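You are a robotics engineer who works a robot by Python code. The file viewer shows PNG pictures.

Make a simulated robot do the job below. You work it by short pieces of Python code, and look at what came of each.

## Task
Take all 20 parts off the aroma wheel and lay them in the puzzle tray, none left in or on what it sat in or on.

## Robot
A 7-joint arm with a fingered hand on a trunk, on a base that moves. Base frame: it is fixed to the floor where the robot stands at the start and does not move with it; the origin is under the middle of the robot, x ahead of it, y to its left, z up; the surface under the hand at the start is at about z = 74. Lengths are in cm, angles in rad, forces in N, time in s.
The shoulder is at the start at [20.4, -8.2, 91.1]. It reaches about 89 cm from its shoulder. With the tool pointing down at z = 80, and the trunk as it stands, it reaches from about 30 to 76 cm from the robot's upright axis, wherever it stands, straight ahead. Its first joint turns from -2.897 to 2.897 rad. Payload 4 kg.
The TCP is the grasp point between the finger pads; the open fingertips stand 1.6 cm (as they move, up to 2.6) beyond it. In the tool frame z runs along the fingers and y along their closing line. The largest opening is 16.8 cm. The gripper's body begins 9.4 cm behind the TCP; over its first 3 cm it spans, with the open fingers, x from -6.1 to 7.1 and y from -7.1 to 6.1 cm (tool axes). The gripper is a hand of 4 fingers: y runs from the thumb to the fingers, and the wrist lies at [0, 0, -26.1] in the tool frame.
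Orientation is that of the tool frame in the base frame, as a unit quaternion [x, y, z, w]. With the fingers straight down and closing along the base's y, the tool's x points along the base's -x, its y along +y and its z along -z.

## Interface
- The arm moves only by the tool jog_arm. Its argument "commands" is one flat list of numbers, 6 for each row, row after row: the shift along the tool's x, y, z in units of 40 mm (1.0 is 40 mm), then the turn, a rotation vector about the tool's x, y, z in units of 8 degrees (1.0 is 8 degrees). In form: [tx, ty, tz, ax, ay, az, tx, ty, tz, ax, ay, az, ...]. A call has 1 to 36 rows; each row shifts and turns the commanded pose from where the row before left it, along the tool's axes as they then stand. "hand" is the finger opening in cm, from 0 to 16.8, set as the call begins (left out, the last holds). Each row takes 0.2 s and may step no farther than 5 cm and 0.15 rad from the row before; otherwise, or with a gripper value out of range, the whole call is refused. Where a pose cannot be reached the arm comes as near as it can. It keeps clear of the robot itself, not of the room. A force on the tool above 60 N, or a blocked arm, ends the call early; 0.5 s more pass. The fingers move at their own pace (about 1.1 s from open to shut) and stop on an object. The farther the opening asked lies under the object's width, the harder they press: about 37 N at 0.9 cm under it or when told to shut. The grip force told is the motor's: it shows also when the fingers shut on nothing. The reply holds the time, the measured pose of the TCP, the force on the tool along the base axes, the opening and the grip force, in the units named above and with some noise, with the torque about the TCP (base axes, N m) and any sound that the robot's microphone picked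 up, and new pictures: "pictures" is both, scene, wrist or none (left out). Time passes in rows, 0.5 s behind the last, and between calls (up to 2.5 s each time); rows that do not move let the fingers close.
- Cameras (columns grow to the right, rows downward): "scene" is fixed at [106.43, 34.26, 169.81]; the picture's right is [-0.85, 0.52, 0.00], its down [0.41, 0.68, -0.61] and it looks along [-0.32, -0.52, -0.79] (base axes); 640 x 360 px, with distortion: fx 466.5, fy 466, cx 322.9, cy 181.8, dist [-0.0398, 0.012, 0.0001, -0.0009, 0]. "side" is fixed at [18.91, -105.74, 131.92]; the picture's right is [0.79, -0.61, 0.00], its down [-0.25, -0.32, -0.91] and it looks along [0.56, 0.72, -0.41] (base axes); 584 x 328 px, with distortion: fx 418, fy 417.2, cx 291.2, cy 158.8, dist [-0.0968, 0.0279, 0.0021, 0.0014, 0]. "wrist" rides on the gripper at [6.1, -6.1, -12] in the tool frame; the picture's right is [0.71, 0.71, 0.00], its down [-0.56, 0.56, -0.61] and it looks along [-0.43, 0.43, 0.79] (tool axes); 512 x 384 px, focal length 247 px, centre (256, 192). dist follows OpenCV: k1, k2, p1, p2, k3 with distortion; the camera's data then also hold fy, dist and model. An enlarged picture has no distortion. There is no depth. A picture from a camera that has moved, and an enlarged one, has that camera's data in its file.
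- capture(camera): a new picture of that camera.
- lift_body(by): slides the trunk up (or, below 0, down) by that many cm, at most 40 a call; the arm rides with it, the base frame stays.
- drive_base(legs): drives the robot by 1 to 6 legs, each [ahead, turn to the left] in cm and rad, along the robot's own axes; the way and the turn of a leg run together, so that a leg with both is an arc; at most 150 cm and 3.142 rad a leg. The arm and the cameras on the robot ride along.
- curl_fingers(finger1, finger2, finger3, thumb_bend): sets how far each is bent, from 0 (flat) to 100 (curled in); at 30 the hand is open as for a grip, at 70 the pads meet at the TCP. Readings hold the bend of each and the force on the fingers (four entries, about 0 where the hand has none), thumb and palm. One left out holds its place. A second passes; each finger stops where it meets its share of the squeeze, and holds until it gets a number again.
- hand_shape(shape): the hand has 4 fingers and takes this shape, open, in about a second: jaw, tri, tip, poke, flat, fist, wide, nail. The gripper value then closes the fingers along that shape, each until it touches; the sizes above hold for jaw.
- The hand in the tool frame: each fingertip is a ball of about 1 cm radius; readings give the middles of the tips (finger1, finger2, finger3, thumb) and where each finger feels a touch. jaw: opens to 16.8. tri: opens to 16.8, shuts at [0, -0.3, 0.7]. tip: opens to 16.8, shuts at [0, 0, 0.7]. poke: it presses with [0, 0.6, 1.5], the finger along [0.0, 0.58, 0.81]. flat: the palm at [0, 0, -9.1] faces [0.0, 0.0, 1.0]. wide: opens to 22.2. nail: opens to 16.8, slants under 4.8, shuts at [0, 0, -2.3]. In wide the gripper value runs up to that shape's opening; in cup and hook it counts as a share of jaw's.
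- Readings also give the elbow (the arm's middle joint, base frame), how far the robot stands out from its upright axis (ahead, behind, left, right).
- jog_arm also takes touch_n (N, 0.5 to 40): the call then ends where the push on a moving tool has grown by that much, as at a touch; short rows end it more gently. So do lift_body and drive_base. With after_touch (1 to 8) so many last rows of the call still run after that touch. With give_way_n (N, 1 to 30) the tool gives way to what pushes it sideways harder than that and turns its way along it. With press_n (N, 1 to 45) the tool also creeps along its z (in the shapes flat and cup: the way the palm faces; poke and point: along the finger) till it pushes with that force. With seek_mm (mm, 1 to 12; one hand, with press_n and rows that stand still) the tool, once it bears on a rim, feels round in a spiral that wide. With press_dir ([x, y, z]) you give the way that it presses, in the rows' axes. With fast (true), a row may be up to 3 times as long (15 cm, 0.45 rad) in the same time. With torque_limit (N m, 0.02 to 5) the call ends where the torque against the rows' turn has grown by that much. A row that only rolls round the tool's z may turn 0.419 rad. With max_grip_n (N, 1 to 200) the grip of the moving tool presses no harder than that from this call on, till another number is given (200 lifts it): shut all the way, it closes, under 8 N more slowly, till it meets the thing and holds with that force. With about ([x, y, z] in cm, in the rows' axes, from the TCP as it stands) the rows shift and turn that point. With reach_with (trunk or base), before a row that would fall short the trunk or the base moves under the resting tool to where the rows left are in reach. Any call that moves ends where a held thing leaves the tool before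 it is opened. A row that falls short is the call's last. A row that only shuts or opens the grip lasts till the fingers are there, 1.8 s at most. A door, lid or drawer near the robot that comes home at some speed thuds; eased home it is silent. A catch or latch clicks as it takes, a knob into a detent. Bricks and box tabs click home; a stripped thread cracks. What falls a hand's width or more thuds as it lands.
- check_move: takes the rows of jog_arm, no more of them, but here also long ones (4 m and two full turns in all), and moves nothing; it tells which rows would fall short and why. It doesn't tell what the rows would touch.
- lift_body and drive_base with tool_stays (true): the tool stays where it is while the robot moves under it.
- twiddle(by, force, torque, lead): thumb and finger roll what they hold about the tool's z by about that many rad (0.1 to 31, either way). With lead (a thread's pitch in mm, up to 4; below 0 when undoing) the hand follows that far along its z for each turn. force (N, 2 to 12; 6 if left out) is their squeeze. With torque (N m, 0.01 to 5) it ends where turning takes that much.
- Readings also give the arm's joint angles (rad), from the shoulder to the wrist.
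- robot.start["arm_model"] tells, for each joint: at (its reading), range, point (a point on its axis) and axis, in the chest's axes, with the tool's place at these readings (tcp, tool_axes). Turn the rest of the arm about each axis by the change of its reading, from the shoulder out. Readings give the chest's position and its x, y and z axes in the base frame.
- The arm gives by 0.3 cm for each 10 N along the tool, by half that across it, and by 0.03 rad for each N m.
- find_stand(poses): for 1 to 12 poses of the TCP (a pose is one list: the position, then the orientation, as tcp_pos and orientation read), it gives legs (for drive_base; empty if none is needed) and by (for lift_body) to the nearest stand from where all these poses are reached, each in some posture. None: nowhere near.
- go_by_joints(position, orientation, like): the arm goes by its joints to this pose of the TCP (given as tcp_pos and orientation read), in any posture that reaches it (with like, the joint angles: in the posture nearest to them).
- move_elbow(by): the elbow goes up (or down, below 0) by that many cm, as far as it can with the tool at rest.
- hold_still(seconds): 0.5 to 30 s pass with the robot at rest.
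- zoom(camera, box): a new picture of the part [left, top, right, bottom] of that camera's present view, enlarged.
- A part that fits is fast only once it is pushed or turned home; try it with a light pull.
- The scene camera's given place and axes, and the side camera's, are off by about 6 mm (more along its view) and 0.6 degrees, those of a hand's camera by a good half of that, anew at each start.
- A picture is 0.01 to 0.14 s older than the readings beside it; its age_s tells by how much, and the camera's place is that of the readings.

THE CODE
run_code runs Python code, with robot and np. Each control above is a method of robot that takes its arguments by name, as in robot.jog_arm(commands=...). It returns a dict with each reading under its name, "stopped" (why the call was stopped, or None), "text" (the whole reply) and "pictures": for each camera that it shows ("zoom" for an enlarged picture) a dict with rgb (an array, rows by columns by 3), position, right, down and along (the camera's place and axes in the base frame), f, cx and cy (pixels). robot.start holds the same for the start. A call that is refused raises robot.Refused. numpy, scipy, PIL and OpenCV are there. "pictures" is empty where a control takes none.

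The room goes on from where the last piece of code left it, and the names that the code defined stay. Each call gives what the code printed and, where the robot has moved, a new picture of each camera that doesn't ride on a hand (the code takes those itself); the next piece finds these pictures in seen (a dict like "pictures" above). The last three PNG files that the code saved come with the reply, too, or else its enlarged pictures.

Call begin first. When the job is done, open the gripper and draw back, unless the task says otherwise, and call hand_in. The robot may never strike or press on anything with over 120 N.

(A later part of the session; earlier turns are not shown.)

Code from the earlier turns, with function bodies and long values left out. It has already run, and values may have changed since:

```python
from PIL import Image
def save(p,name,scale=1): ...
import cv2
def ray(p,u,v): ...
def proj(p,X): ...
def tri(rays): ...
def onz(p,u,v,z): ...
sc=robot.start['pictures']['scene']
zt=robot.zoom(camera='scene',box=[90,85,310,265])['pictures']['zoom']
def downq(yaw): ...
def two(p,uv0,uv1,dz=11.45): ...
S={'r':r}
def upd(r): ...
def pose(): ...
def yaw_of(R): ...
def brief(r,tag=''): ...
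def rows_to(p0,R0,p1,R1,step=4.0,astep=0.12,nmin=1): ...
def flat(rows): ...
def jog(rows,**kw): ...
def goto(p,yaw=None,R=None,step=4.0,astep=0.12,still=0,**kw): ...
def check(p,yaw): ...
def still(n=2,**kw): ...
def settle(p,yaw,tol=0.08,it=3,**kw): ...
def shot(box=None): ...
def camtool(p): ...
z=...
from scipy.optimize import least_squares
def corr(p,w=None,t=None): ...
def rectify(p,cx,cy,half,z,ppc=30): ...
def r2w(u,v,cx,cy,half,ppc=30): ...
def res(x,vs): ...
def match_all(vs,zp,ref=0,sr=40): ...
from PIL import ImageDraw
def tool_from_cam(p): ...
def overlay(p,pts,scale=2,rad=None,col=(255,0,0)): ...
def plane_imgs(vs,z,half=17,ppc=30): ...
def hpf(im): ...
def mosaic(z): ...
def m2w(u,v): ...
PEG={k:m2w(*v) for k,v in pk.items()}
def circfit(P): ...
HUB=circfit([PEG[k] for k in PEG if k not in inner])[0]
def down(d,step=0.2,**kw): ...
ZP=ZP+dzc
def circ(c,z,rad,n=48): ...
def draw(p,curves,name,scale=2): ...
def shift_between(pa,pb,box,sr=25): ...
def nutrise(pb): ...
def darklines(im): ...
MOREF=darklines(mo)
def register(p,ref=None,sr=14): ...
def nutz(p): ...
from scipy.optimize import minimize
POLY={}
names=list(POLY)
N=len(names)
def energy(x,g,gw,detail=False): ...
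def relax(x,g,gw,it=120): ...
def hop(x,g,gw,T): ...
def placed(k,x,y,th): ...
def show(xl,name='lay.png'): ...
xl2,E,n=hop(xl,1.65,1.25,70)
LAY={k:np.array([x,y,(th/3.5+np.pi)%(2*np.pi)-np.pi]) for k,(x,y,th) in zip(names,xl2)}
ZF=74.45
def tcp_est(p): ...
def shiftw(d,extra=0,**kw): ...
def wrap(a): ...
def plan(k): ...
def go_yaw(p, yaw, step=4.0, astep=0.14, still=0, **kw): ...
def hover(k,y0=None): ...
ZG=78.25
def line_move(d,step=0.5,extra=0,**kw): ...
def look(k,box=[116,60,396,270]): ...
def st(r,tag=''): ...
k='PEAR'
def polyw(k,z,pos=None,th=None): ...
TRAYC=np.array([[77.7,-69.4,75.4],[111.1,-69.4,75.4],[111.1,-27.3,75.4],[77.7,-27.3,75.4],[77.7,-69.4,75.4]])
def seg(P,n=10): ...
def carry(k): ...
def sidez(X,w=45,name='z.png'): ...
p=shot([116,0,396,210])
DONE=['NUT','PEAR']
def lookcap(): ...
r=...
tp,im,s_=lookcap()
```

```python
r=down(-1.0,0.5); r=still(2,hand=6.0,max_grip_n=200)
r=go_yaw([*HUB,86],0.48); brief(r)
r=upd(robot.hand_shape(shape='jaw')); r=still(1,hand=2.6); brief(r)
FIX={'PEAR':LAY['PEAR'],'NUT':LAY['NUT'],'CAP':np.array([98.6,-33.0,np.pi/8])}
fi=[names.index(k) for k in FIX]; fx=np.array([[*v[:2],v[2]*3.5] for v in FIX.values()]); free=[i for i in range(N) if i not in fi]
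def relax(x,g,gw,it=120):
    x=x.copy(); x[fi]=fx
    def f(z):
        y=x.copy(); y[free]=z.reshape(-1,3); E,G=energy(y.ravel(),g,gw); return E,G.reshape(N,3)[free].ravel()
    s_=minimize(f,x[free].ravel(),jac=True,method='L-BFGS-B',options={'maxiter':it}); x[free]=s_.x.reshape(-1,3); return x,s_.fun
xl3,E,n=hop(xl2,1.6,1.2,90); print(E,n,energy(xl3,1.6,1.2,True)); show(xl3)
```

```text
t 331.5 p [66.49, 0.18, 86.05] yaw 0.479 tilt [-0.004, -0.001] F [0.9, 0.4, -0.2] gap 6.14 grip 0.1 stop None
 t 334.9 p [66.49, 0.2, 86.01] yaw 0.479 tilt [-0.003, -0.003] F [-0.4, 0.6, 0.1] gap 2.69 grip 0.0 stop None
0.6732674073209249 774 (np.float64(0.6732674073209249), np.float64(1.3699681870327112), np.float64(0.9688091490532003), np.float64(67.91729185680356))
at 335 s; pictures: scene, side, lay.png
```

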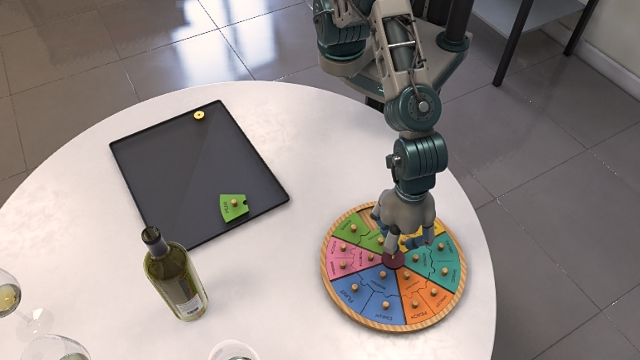

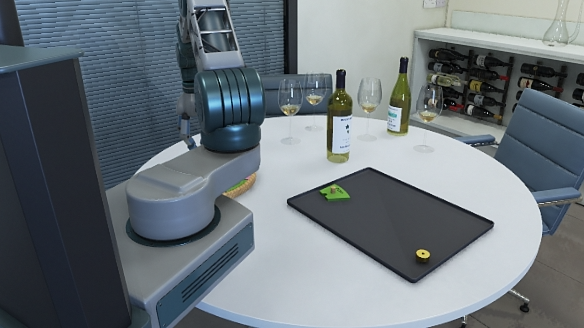

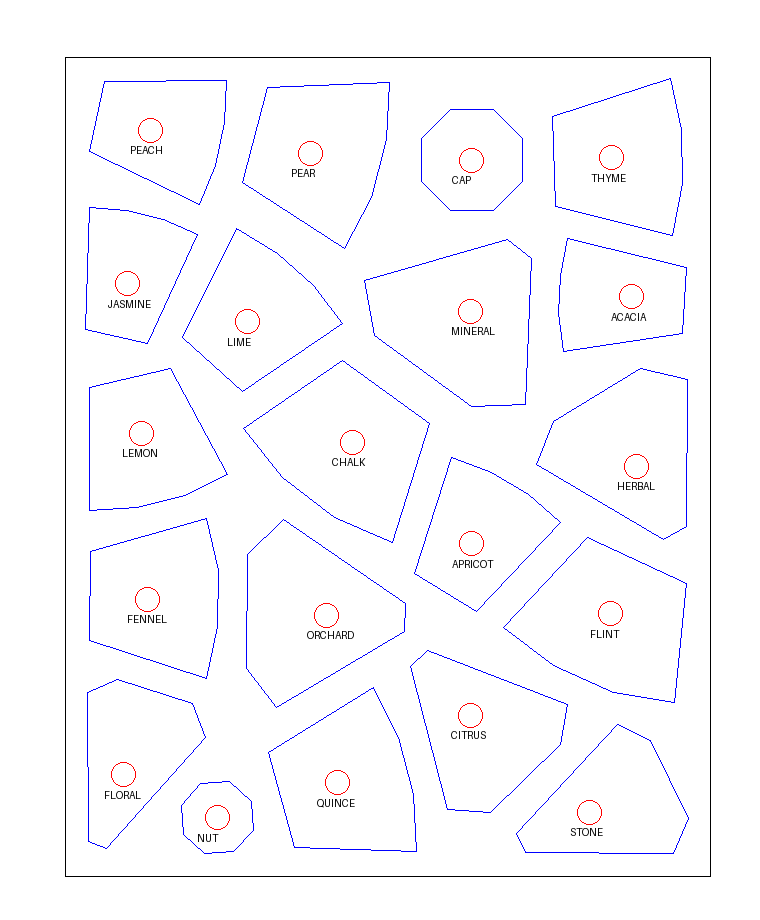

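```python
LAY={k:np.array([x,y,wrap(th/3.5)]) for k,(x,y,th) in zip(names,xl3)}
def maskout(k):
    P=POLY[k]+PEG[k]; m=np.zeros((1020,1020),np.uint8)
    cv2.fillPoly(m,[np.round(np.c_[(P[:,0]-50)*30,(17-P[:,1])*30]).astype(np.int32)],1)
    MOREF[cv2.erode(m,np.ones((9,9)))>0]=0
maskout('PEAR')
def tcp_est(p):
    q,s_=register(p); tp,tR=tool_from_cam(p)
    if s_ is None or np.linalg.norm(s_)>0.33:
        print('  registration refused',s_); q=corr(p); q.pop('reading',None); s_=None
    return tp+(0 if s_ is None else s_),tR,q,s_
LOG={}
def ok(r):
    assert not r['stopped'],r['stopped']
    for l in r['text'].split('\n'):
        if any(w_ in l.lower() for w_ in ('sound','heard','short','click','thud')): print('   >>',l)
    return r
def approach(k):
    y0,y1=plan(k); p0=pose()[0]
    if p0[1]<-26:
        wp=np.array([80,-28,86.]); d1=np.linalg.norm(wp[:2]-p0[:2]); d2=np.linalg.norm(PEG[k]-wp[:2]); ya=S['yaw']
        ok(go_yaw(wp,ya+(y0-ya)*d1/(d1+d2),hand=2.6))
    ok(go_yaw([*PEG[k],84],y0,hand=2.6))
    ok(go_yaw([*PEG[k],80.2],y0,step=2,still=2))
    tp,im,p,s_=look(k); LOG[k]=[im]
    print(k,'hover err',(tp[:2]-PEG[k]).round(2),'reg',s_)
    return tp
def grasp(k,tp):
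    ok(line_move([*(PEG[k]-tp[:2])*0.8,78.95-tp[2]],step=0.4,extra=2))
    tp,im,p,s_=look(k); z=(tp[2]+S['r']['tcp_pos'][2])/2
    r=line_move([*(PEG[k]-tp[:2])*0.8,ZG-z],step=0.25,touch_n=3)
    tp,im,p,s_=look(k); print('  low err',(tp[:2]-PEG[k]).round(2),'z',round(tp[2],2),r['tcp_pos'][2],'reg',s_,r['stopped'])
    assert np.linalg.norm(tp[:2]-PEG[k])<0.35 and tp[2]<78.55
    r=still(1,hand=0,max_grip_n=7); r=still(3)
    print('  grip gap',r['finger_gap'],'F',r['mean force'],'ff',r['finger forces'])
    assert 0.5<r['finger_gap']<1.3
    tp,im,p,s_=look(k); LOG[k].append(im)
    return tp
def lift(k):
    r=down(-1.5,0.15,touch_n=5)
    if r['stopped']: brief(r); raise RuntimeError('lift stopped')
    r=ok(down(-5,1.25)); assert 0.5<r['finger_gap']<1.3
    if k in POLY: maskout(k)
def overspot(k):
    r=carry(k); assert 0.5<r['finger_gap']<1.3
    p=shot([116,60,396,270]); tp,tR=tool_from_cam(p); tp=(tp+np.array(r['tcp_pos']))/2
    print('  over spot err',(tp[:2]-LAY[k][:2]).round(2),'z',round(tp[2],2),'yaw err',round(wrap(yaw_of(tR)-plan(k)[1]),3),'q7',r['joint angles'][6])
    LOG[k].append(draw(p,[polyw(k,tp[2]-1.8,tp[:2]),seg(TRAYC)],None))
    return tp
def setdown(k,tp):
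    ok(line_move([*(LAY[k][:2]-tp[:2])*0.8,78.0-tp[2]],step=0.35))
    r=down(1.3,0.12,touch_n=2.5)
    print('  down z',r['tcp_pos'],'F',r['contact_force'],bool(r['stopped']))
    if r['tcp_pos'][2]>77.6:
        r=down(0.8,0.1,touch_n=2.5); print('  again z',r['tcp_pos'],'F',r['contact_force'],bool(r['stopped']))
    assert r['stopped'] and 76.8<r['tcp_pos'][2]<77.65
    r=ok(still(2,hand=2.2))
    ok(down(-2.4,0.8)); ok(down(-6,3)); r=still(1)
    DONE.append(k)
    p=shot([116,0,396,210]); LOG[k].append(draw(p,[polyw(k,ZF+1.05),seg(TRAYC)],None))
def sheet(k,name=None):
    ims=[i.resize((640,480),Image.LANCZOS) for i in LOG[k]]; M=Image.new('RGB',(1280,480*((len(ims)+1)//2)))
    for j,i in enumerate(ims): M.paste(i,(640*(j%2),480*(j//2)))
    M.save(name or k+'.png')
def move(k):
    try:
        tp=approach(k); grasp(k,tp); lift(k); tp=overspot(k); setdown(k,tp)
    finally: sheet(k)
move('QUINCE'); move('APRICOT')
```

```text
QUINCE hover err [-0.44  0.02] reg [-0.09  0.13  0.  ]
  low err [ 0.07 -0.04] z 78.41 78.38 reg [-0.21  0.06  0.  ] None
  grip gap 0.74 F [-0.09, -0.32, 0.09] ff [5.5, 7.9, 6.7, 0.0, 7.8, 0.0]
  over spot err [ 0.09 -0.06] z 78.95 yaw err 0.001 q7 -1.204
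  down z [91.99, -63.94, 77.43] F [0.1, -0.2, 0.2] True
APRICOT hover err [-0.04  0.01] reg [0.11 0.08 0.  ]
  low err [-0.03  0.03] z 78.26 78.3 reg [ 0.05 -0.1   0.  ] None
  grip gap 0.74 F [0.15, -0.35, 0.14] ff [5.7, 7.6, 5.9, 0.0, 8.4, 0.1]
  over spot err [-0.31  0.13] z 78.88 yaw err -0.004 q7 -0.213
  down z [98.67, -52.04, 77.18] F [0.5, 0.1, 1.1] True
at 388 s; pictures: scene, side, QUINCE.png, APRICOT.png
```

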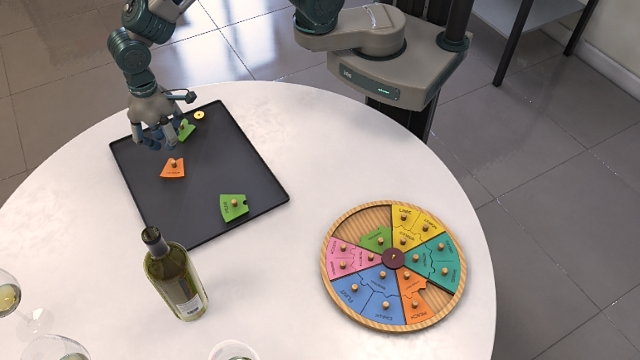

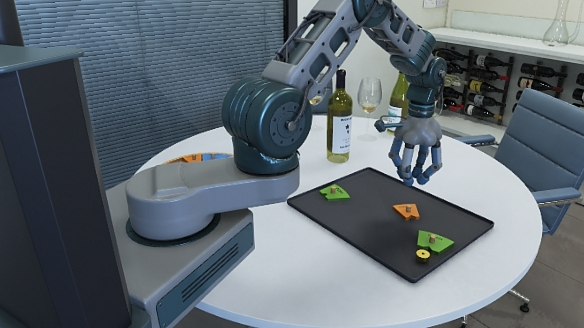

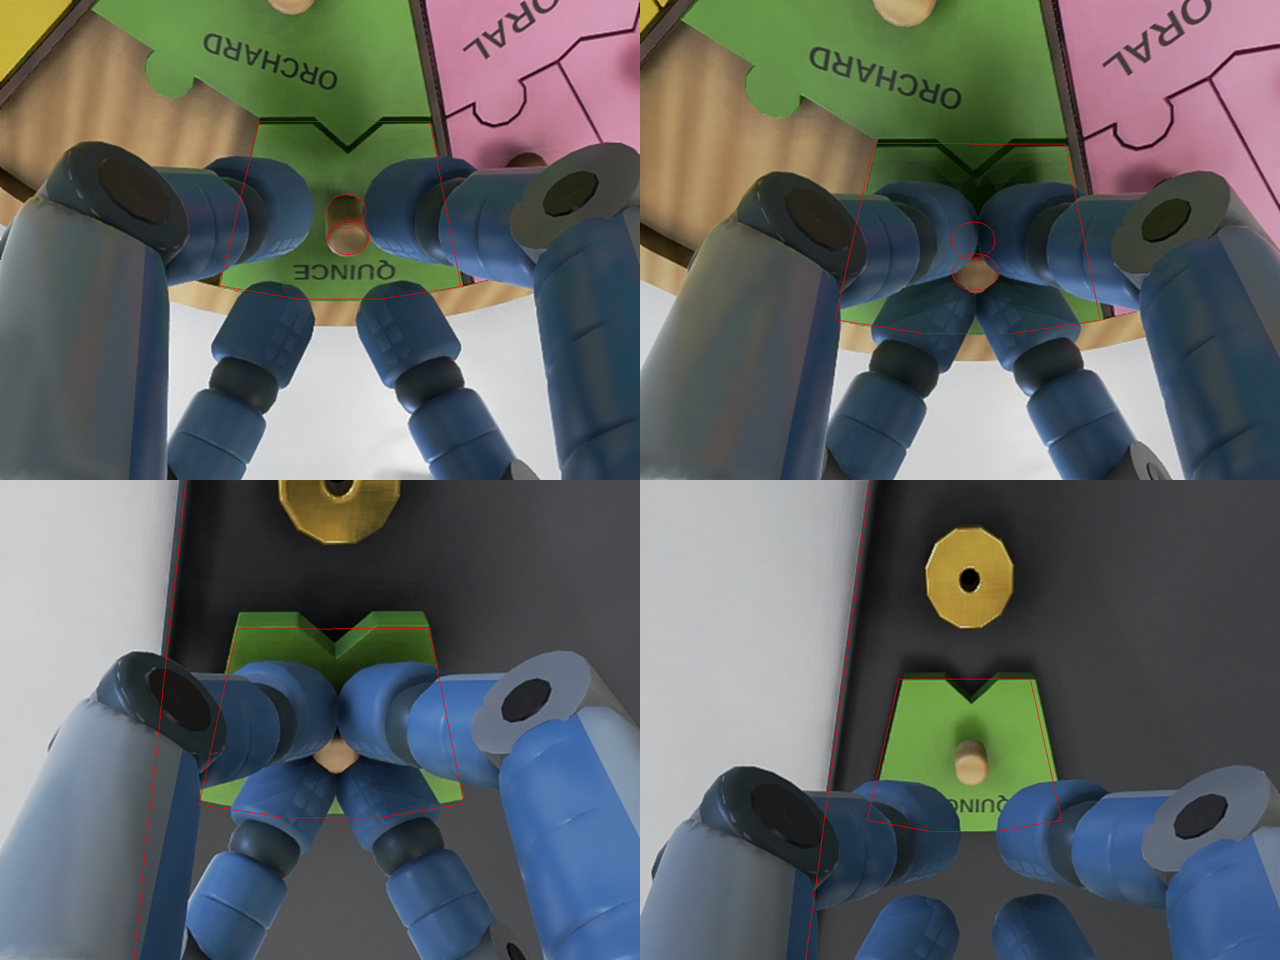

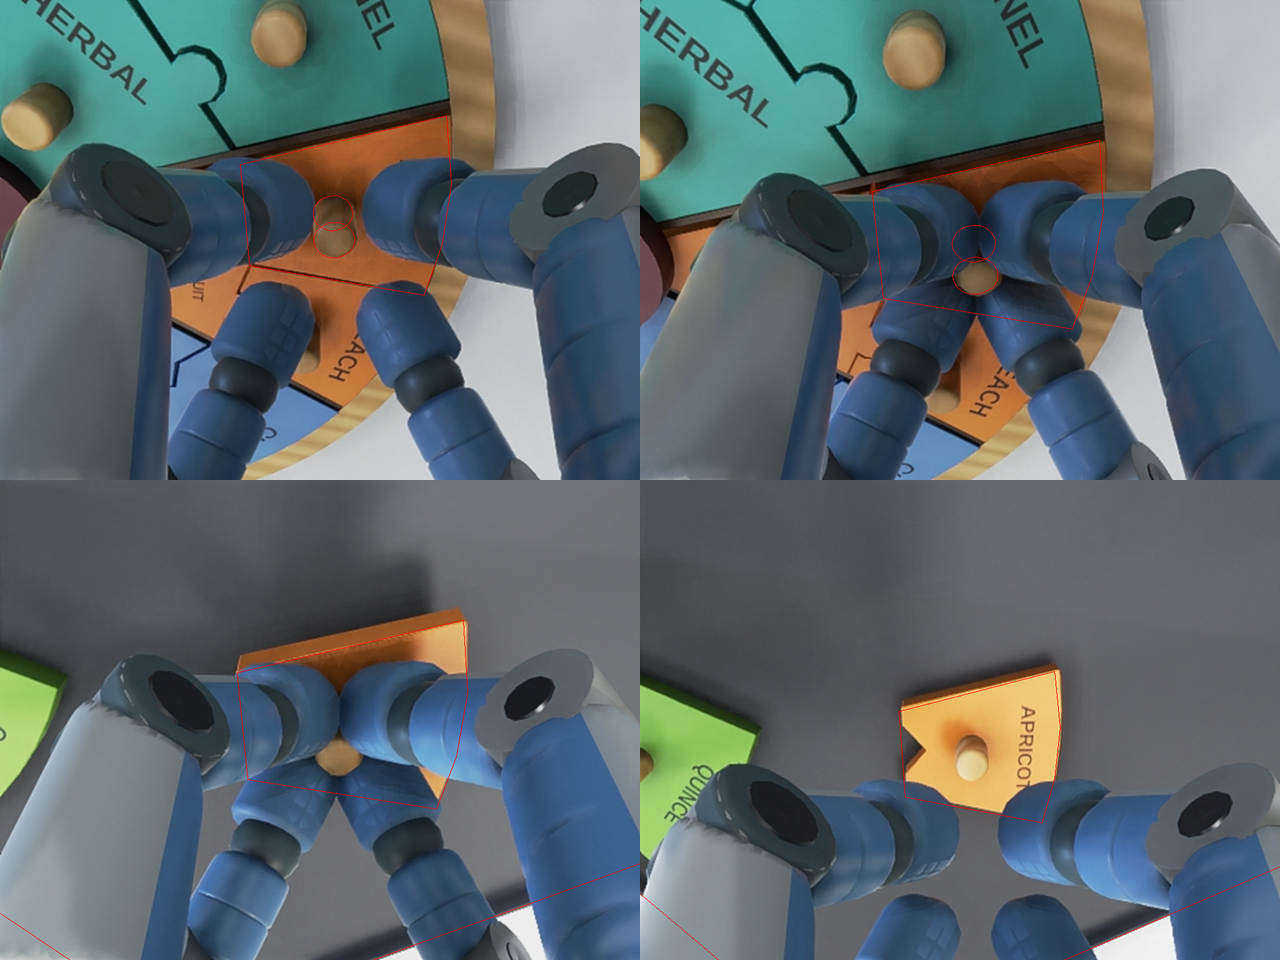

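```python
move('PEACH')
def slide(k,d=2.4):
    u=PEG[k]-HUB; u/=np.linalg.norm(u)
    r=line_move([*(u*d),0.03],step=0.2,touch_n=4); brief(r,'slide')
    r=still(3); st(r)
    p=shot([76,0,436,270]); LOG[k].append(draw(p,[circ(HUB,ZP+0.8,2.55)],None))
    return r
k='ORCHARD'
tp=approach(k); grasp(k,tp); r=slide(k); sheet(k)
def scenez(X,w=60,name='z.png'):
    u,v=proj(sc,X)[0]; a=robot.zoom(camera='scene',box=[u-w,v-w*0.56,u+w,v+w*0.56])['pictures']['zoom']
    if name: save(a,name,1.5)
    return a
scenez([*HUB,77],50);
```

```text
PEACH hover err [0.25 0.02] reg [ 0.05 -0.02  0.  ]
  low err [-0.03  0.15] z 78.16 78.32 reg [-0.13  0.01  0.  ] None
  grip gap 0.83 F [0.52, -0.97, 0.0] ff [4.4, 5.7, 5.8, 0.1, 7.4, 0.1]
  over spot err [-0.16  0.14] z 78.81 yaw err 0.004 q7 0.028
  down z [82.74, -31.31, 77.37] F [0.2, -0.3, 1.3] True
ORCHARD hover err [ 0.27 -0.23] reg [0.06 0.16 0.  ]
  low err [ 0.04 -0.04] z 78.24 78.31 reg [-0.03 -0.02  0.  ] None
  grip gap 0.82 F [-0.09, -0.22, -0.06] ff [4.8, 7.2, 5.8, 0.1, 7.8, 0.1]
slide t 425.3 p [66.93, -7.22, 78.27] yaw -0.804 tilt [-0.002, 0.01] F [0.1, 0.4, 0.3] gap 0.82 grip 6.8 stop None
 [66.94, -7.22, 78.27] F [0.06, 0.27, 0.23] ff [5.2, 7.4, 5.8, 0.0, 7.9, 0.0] gap 0.82 tips [[1.38, -0.01, 0.59], [0.02, 1.42, 0.77], [-1.22, 0.04, 0.59], [-0.01, -1.24, 0.69]] stop None
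at 426 s; pictures: scene, side, PEACH.png, ORCHARD.png, z.png
```

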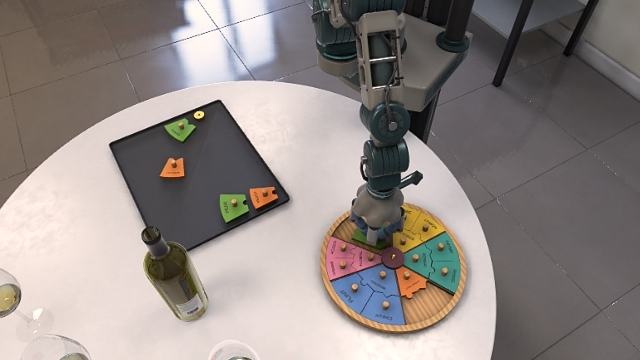

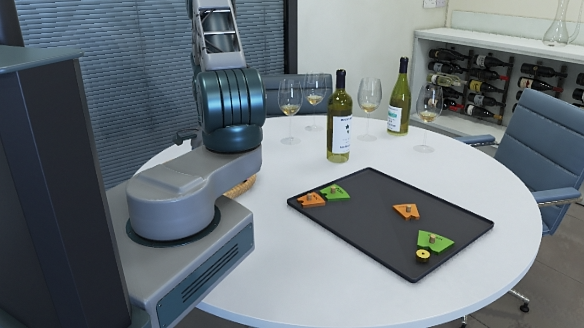

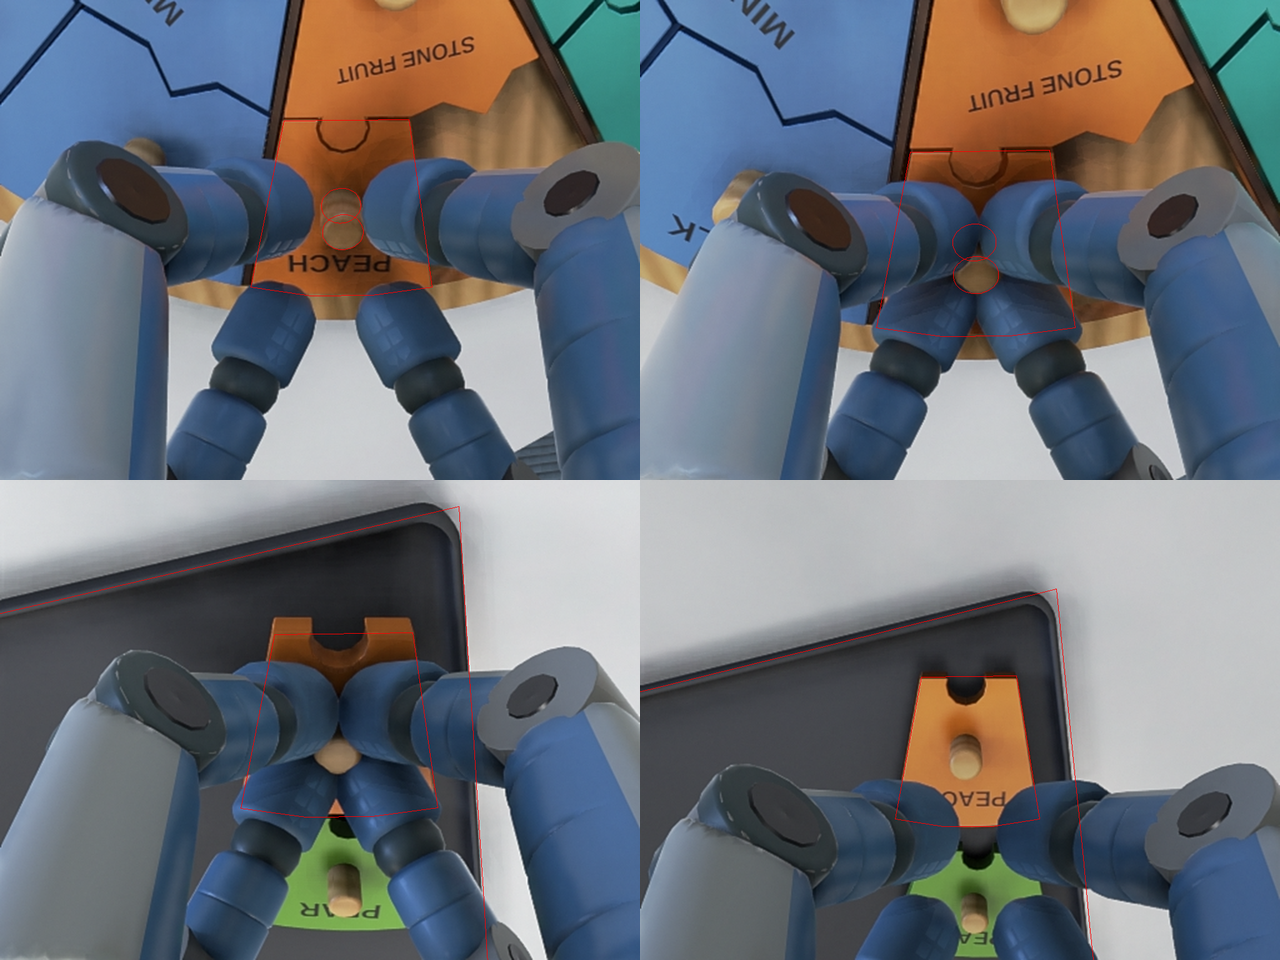

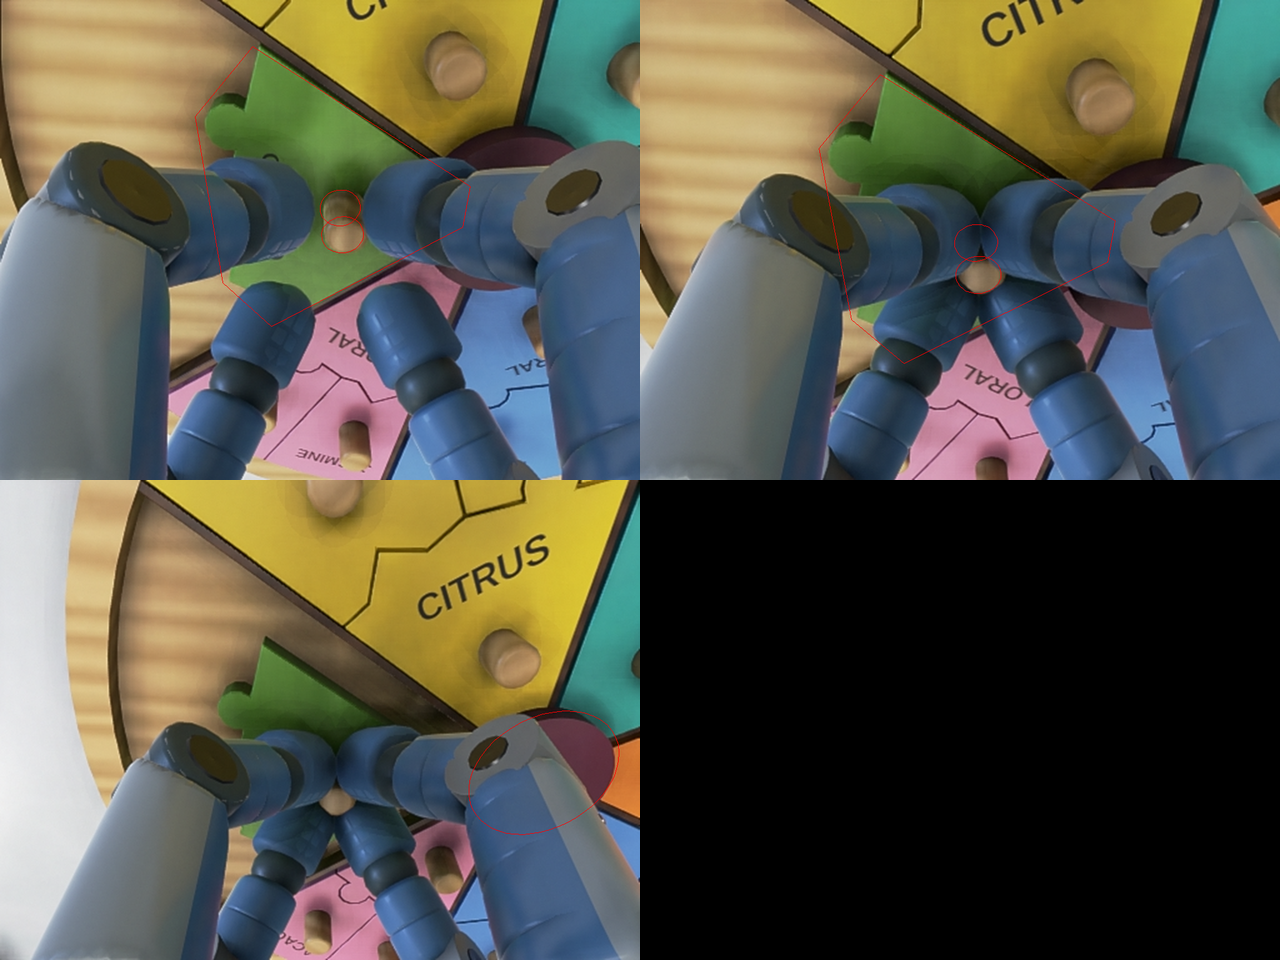

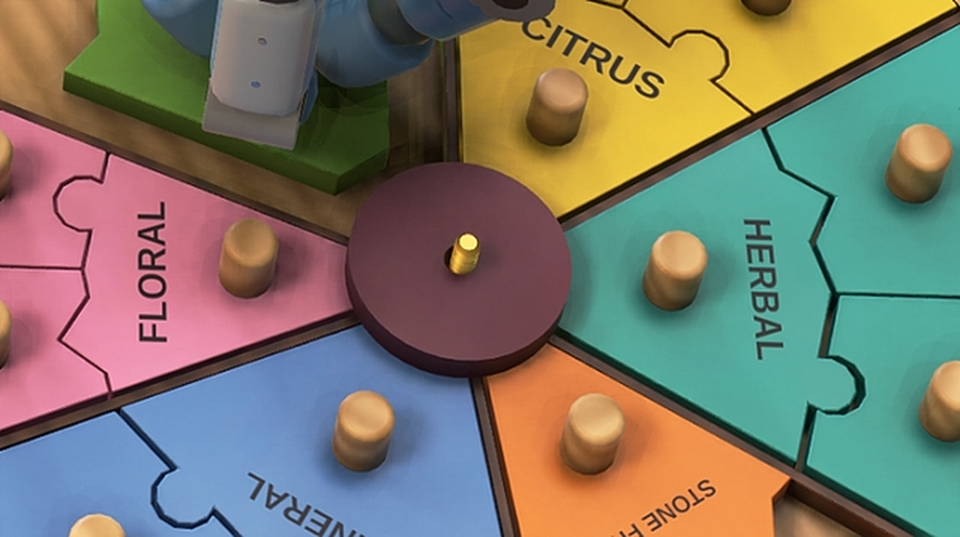

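```python
try:
    lift(k); tp=overspot(k); setdown(k,tp)
finally:
    LOG[k]=LOG[k][-2:]; sheet(k)
k='STONE'
try:
    tp=approach(k); grasp(k,tp); r=slide(k); assert not r['stopped'] and np.linalg.norm(np.array(r['tcp_pos'][:2])-HUB)>6.9
    lift(k); tp=overspot(k); setdown(k,tp)
finally:
    LOG[k]=LOG[k][-4:]; sheet(k)
scenez([*HUB,77],80);
```

```text
over spot err [ 0.21 -0.15] z 79.09 yaw err 0.003 q7 0.74
  down z [91.3, -55.65, 77.35] F [-0.9, 0.5, 0.4] True
STONE hover err [-0.01  0.03] reg [0.11 0.02 0.  ]
  low err [ 0.24 -0.03] z 78.02 78.15 reg [ 0.18 -0.12  0.  ] None
  grip gap 0.82 F [-0.38, -0.06, -0.09] ff [4.7, 5.2, 3.9, 0.0, 5.9, 0.1]
slide t 455.2 p [66.9, 7.47, 78.36] yaw -0.799 tilt [0.001, 0.008] F [0.1, 1.1, -1.3] gap 0.81 grip 5.4 stop None
 [66.92, 7.45, 78.35] F [0.06, 0.24, -0.05] ff [4.5, 6.1, 3.9, 0.1, 6.0, 0.0] gap 0.77 tips [[1.36, 0.03, 0.8], [0.03, 1.46, 0.69], [-1.41, 0.09, 0.62], [0.0, -1.29, 0.74]] stop None
  over spot err [-0.1  -0.09] z 79.08 yaw err -0.003 q7 0.12
  down z [104.62, -65.69, 78.06] F [0.8, 0.3, 1.2] True
  again z [104.76, -65.65, 78.15] F [0.9, 0.6, 2.5] True
Traceback (most recent call last):
  File "code41", line 8, in <module>
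    lift(k); tp=overspot(k); setdown(k,tp)
                             ~~~~~~~^^^^^^
  File "code39", line 56, in setdown
    assert r['stopped'] and 76.8<r['tcp_pos'][2]<77.65
           ^^^^^^^^^^^^^^^^^^^^^^^^^^^^^^^^^^^^^^^^^^^
AssertionError
at 472 s; pictures: scene, side, ORCHARD.png, STONE.png
```

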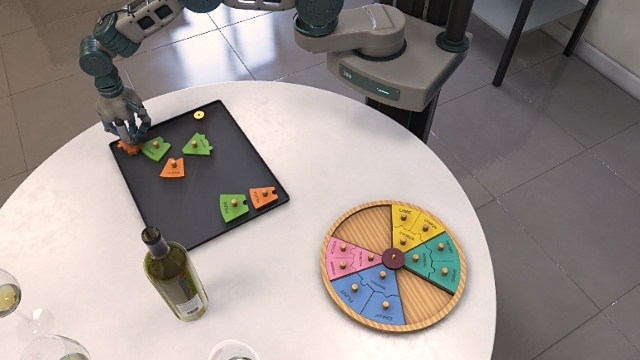

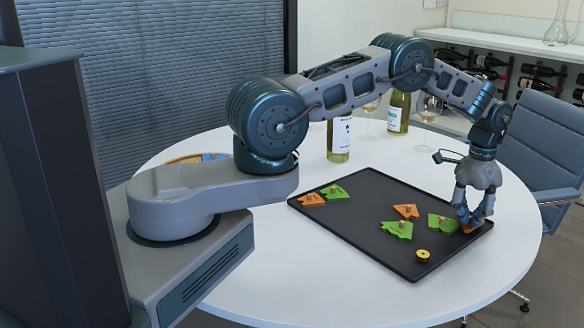

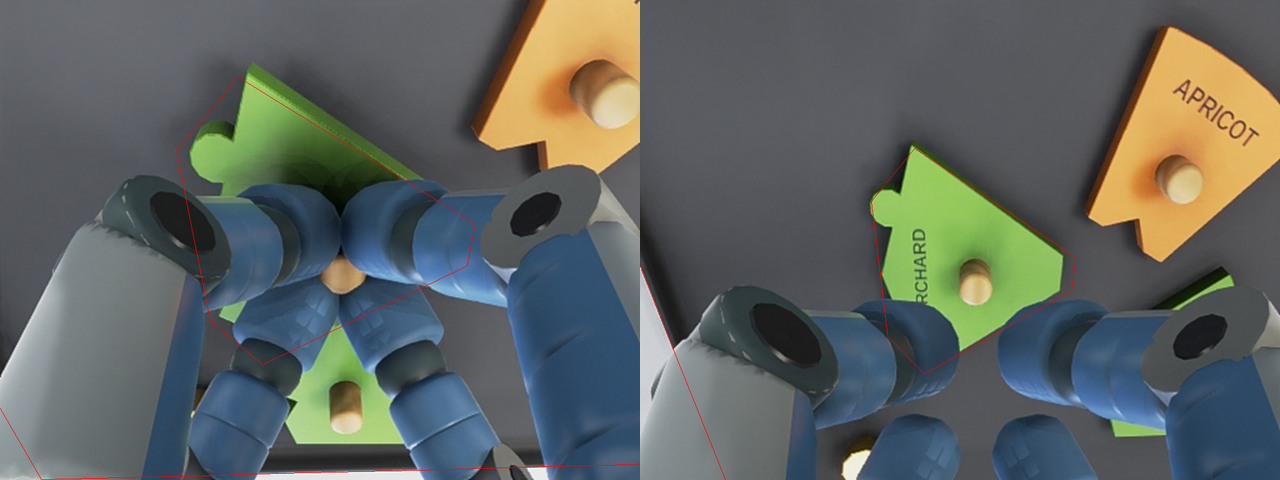

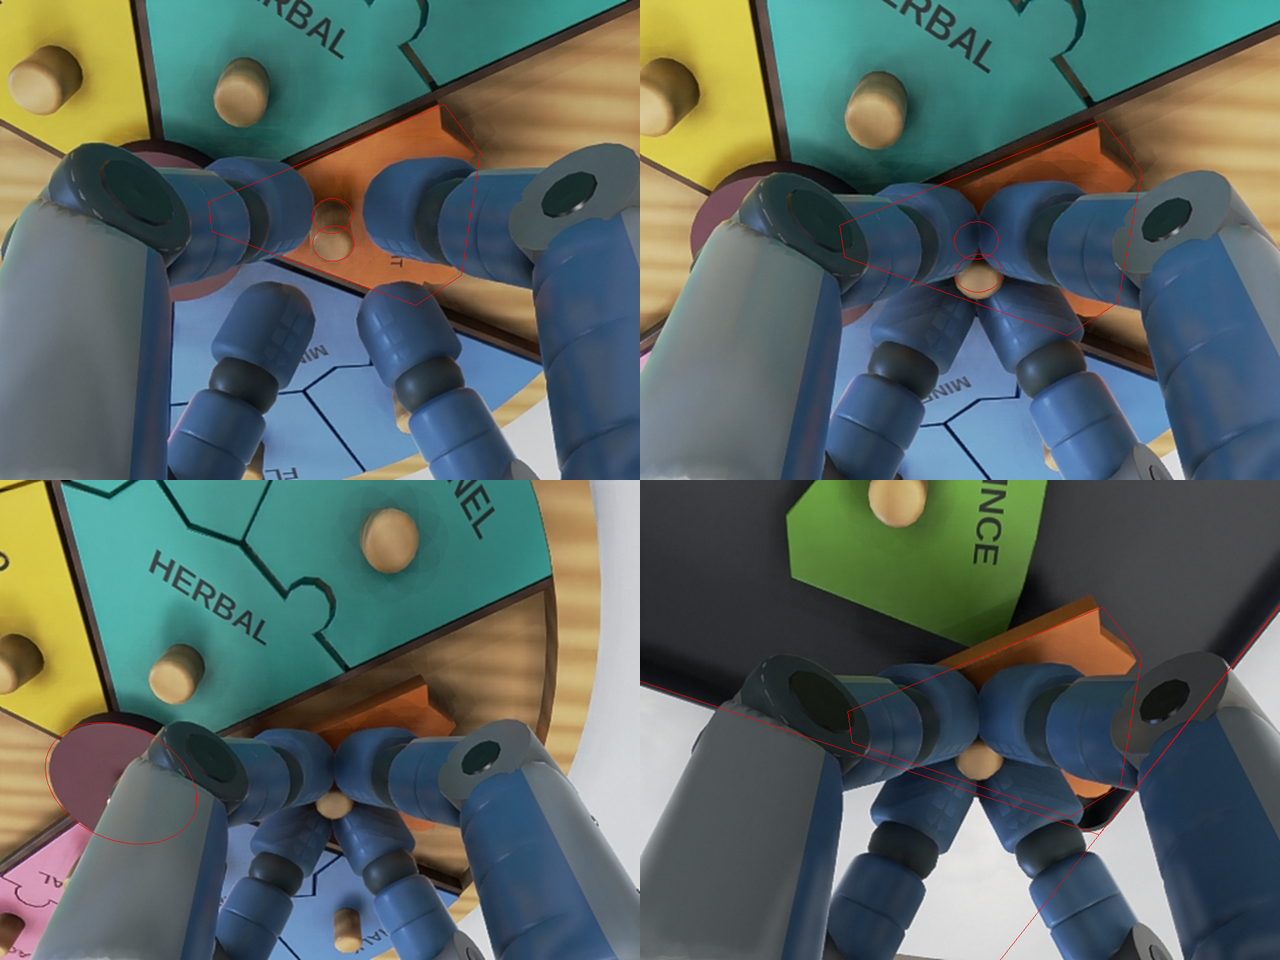

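```python
print(S['r']['text'])
r=down(-6,1.0); brief(r)
a1=sidez([95,-60,75.5],75,'z.png'); a2=scenez([95,-58,75.5],75,'z2.png')
M=Image.new('RGB',(2048,768)); M.paste(LOG['ORCHARD'][0],(0,0)); M.paste(LOG['ORCHARD'][1],(1024,0)); M.save('o.png')
```

```text
clock: 472.0
tcp_pos: [104.76, -65.65, 78.15]
orientation: [0.826, 0.563, 0.0, -0.001]
contact_force: [0.9, 0.6, 2.5]
wrist_torque: [0.03, 0.0, -0.02]
finger_gap: 0.67
grip_force: 6.7
shape: jaw
bend: [68.0, 68.0, 68.0, 69.0]
finger forces: [6.8, 7.7, 5.7, 0.0, 8.1, 0.0]
fingertips: [[1.27, -0.02, 0.61], [0.03, 1.46, 0.69], [-1.41, 0.09, 0.62], [0.0, -1.29, 0.74]]
touch: [[0.57, 0.05, 0.7], [0.04, 0.7, 0.78], [-0.69, 0.02, 0.58], [-0.06, -0.55, 0.89]]
joint angles: [0.737, -0.08, 1.176, 0.986, -0.003, 0.979, 0.12]
elbow: [79.5, -59.21, 117.12]
joints allow a turn about the tool's z of: [2.967, -3.142]
trunk travel left (down, up): [-58.9, 0.1]
robot x, y, heading: [33.55, -49.6, 0.405]
stands out: [64.9, 26.0, 26.7, 48.5]
chest position: [33.61, -49.55, 110.48]
chest axes: [[0.9206, 0.3906, 0.0], [-0.3906, 0.9206, 0.0], [0.0, 0.0, 1.0]]
stopped in row 4: the force on the tool changed by as much as was asked; the commanded pose now lies on the row's line, as far along as the tool got
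 t 473.7 p [104.71, -65.78, 84.07] yaw -1.945 tilt [-0.001, 0.002] F [0.1, -1.1, -0.6] gap 0.71 grip 7.2 stop None
at 474 s; pictures: scene, side, z.png, z2.png
```

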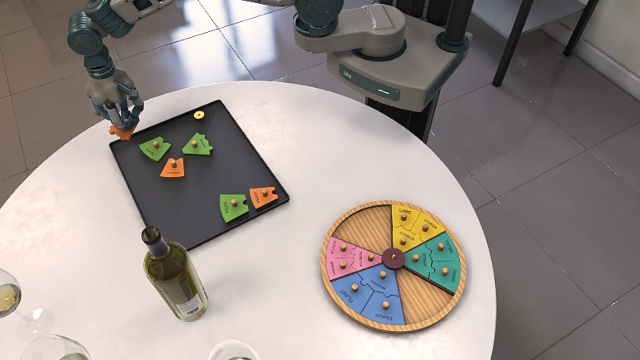

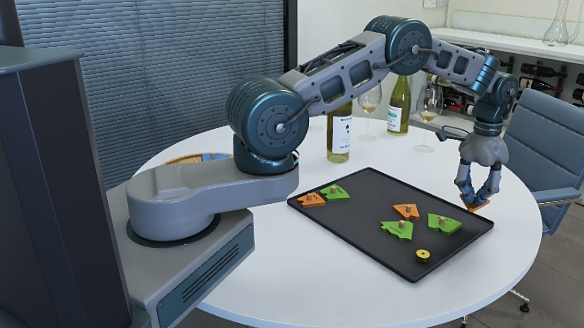

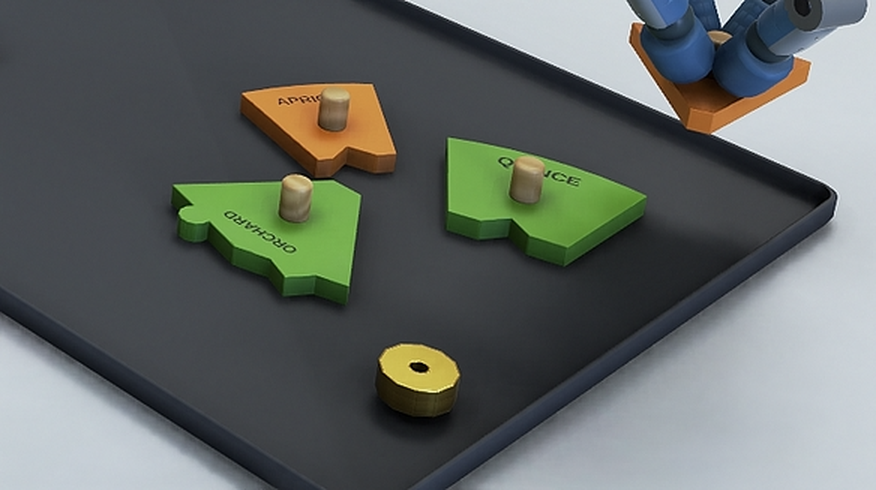

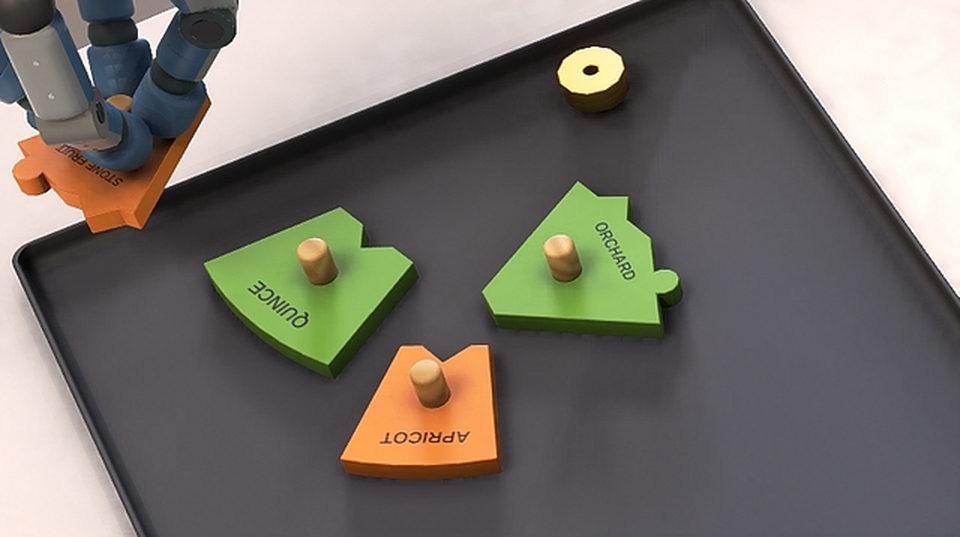

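View /workdir/runs/start0/o.png

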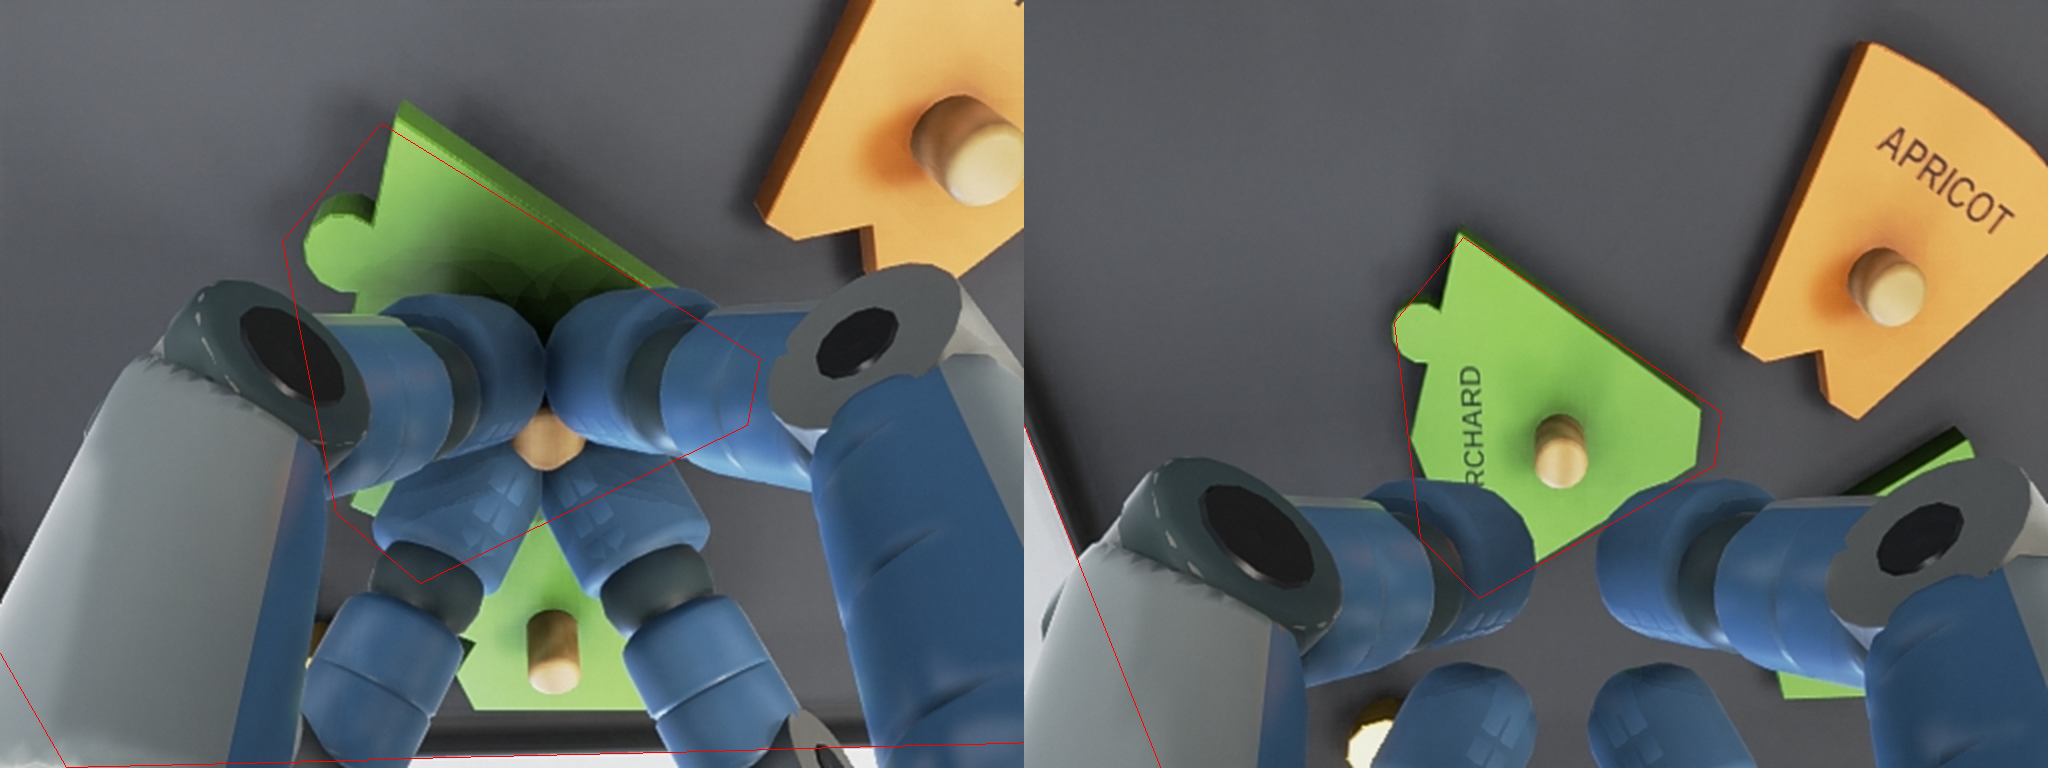

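```python
zw=z['pictures']['zoom']
C2=[]
for k_,uv in {'PEAR':(277,57),'LIME':(339,60),'LEMON':(391,84),'THYME':(429,132),'FENNEL':(437,191),'APRICOT':(411,239),'PEACH':(367,267),'CHALK':(297,270),'FLINT':(223,228),'JASMINE':(195,174),'ACACIA':(196,132),'QUINCE':(221,87)}.items():
    C2.append((zw,np.array(uv,float),np.array([*PEG[k_],ZP+1.6])))
for X,uv in [([*LAY['ORCHARD'][:2],77.1],(559,244)),([*LAY['APRICOT'][:2],77.1],(427,370)),([*LAY['NUT'][:2],76.15],(591,69))]:
    C2.append((a2,np.array(uv)/1.5,np.array(X)))
for X,uv in [([77.95,-69.15,75.45],(542,46)),([110.85,-69.15,75.45],(211,178)),([77.95,-27.55,75.45],(746,333))]:
    C2.append((zt,np.array(uv)/1.5,np.array(X)))
def rs_(x):
    out=[]
    for p,uv,X in C2:
        o,d=ray(corr(p,x[:3],x[3:]),*uv); out+=list((o+d*(X[2]-o[2])/d[2]-X)[:2])
    return np.r_[out,x[:3]/0.012*0.1,x[3:]/1.0*0.1]
so=least_squares(rs_,np.zeros(6)); print(np.degrees(so.x[:3]),so.x[3:],rs_(so.x)[:-6].round(2))
SCAL=so.x.copy()
def trayview(name='tray.png',keys=None,z=75.5):
    a=robot.zoom(camera='scene',box=[90,95,310,255])['pictures']['zoom']; q=corr(a,SCAL[:3],SCAL[3:])
    im=rectify(q,94.4,-48.4,23,z,20); I=Image.fromarray(im); d=ImageDraw.Draw(I)
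    f=lambda P:[((x-94.4+23)*20,(-48.4+23-y)*20) for x,y in np.array(P)[:,:2]]
    for k_ in (keys or LAY): d.line(f(polyw(k_,0)),fill=(255,0,0) if k_ in DONE else (120,120,255))
    d.line(f(TRAYC),fill=(255,0,0))
    if name: I.save(name)
    return im
r=go_yaw([80,-28,88],-1.2); r=go_yaw([70,-20,88],-1.0); brief(r)
tim=trayview()
```

```text
Traceback (most recent call last):
  File "code43", line 1, in <module>
    zw=z['pictures']['zoom']
       ~^^^^^^^^^^^^
TypeError: 'int' object is not subscriptable
at 474 s; pictures: none, as the robot has not moved
```

```python
zw={kk:zt[kk] for kk in ('position','right','down','along')}; zw.update(f=1102.4,cx=147.7,cy=-19.4)
C2=[]
for k_,uv in {'PEAR':(277,57),'LIME':(339,60),'LEMON':(391,84),'THYME':(429,132),'FENNEL':(437,191),'APRICOT':(411,239),'PEACH':(367,267),'CHALK':(297,270),'FLINT':(223,228),'JASMINE':(195,174),'ACACIA':(196,132),'QUINCE':(221,87)}.items():
    C2.append((zw,np.array(uv,float),np.array([*PEG[k_],ZP+1.6])))
for X,uv in [([*LAY['ORCHARD'][:2],77.1],(559,244)),([*LAY['APRICOT'][:2],77.1],(427,370)),([*LAY['NUT'][:2],76.15],(591,69))]:
    C2.append((a2,np.array(uv)/1.5,np.array(X)))
for X,uv in [([77.95,-69.15,75.45],(542,46)),([110.85,-69.15,75.45],(211,178)),([77.95,-27.55,75.45],(746,333))]:
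    C2.append((zt,np.array(uv)/1.5,np.array(X)))
def rs_(x):
    out=[]
    for p,uv,X in C2:
        o,d=ray(corr(p,x[:3],x[3:]),*uv); out+=list((o+d*(X[2]-o[2])/d[2]-X)[:2])
    return np.r_[out,x[:3]/0.012*0.1,x[3:]/1.0*0.1]
so=least_squares(rs_,np.zeros(6)); print(np.degrees(so.x[:3]),so.x[3:],rs_(so.x)[:-6].round(2))
SCAL=so.x.copy()
def trayview(name='tray.png',keys=None,z=75.5):
    a=robot.zoom(camera='scene',box=[90,95,310,255])['pictures']['zoom']; q=corr(a,SCAL[:3],SCAL[3:])
    im=rectify(q,94.4,-48.4,23,z,20); I=Image.fromarray(im); d=ImageDraw.Draw(I)
    f=lambda P:[((x-94.4+23)*20,(-48.4+23-y)*20) for x,y in np.array(P)[:,:2]]
    for k_ in (keys or LAY): d.line(f(polyw(k_,0)),fill=(255,0,0) if k_ in DONE else (120,120,255))
    d.line(f(TRAYC),fill=(255,0,0))
    if name: I.save(name)
    return im
r=go_yaw([80,-28,88],-1.2); r=go_yaw([68,-20,88],-1.0); brief(r)
tim=trayview()
```

```text
[-0.42  0.02  0.37] [ 0.55 -0.83  0.34] [ 0.14 -0.1   0.19 -0.03  0.04 -0.16  0.02  0.03 -0.05  0.03 -0.06 -0.02 -0.1   0.08 -0.09  0.15  0.06  0.07  0.08  0.11  0.07  0.08  0.08 -0.   -0.15 -0.12
 -0.16 -0.06 -0.07 -0.03  0.01  0.08  0.18  0.16 -0.17 -0.27]
 t 477.9 p [67.93, -19.94, 88.14] yaw -0.997 tilt [0.002, 0.004] F [-0.1, -0.1, -0.5] gap 0.78 grip 7.0 stop None
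at 478 s; pictures: scene, side, tray.png
```

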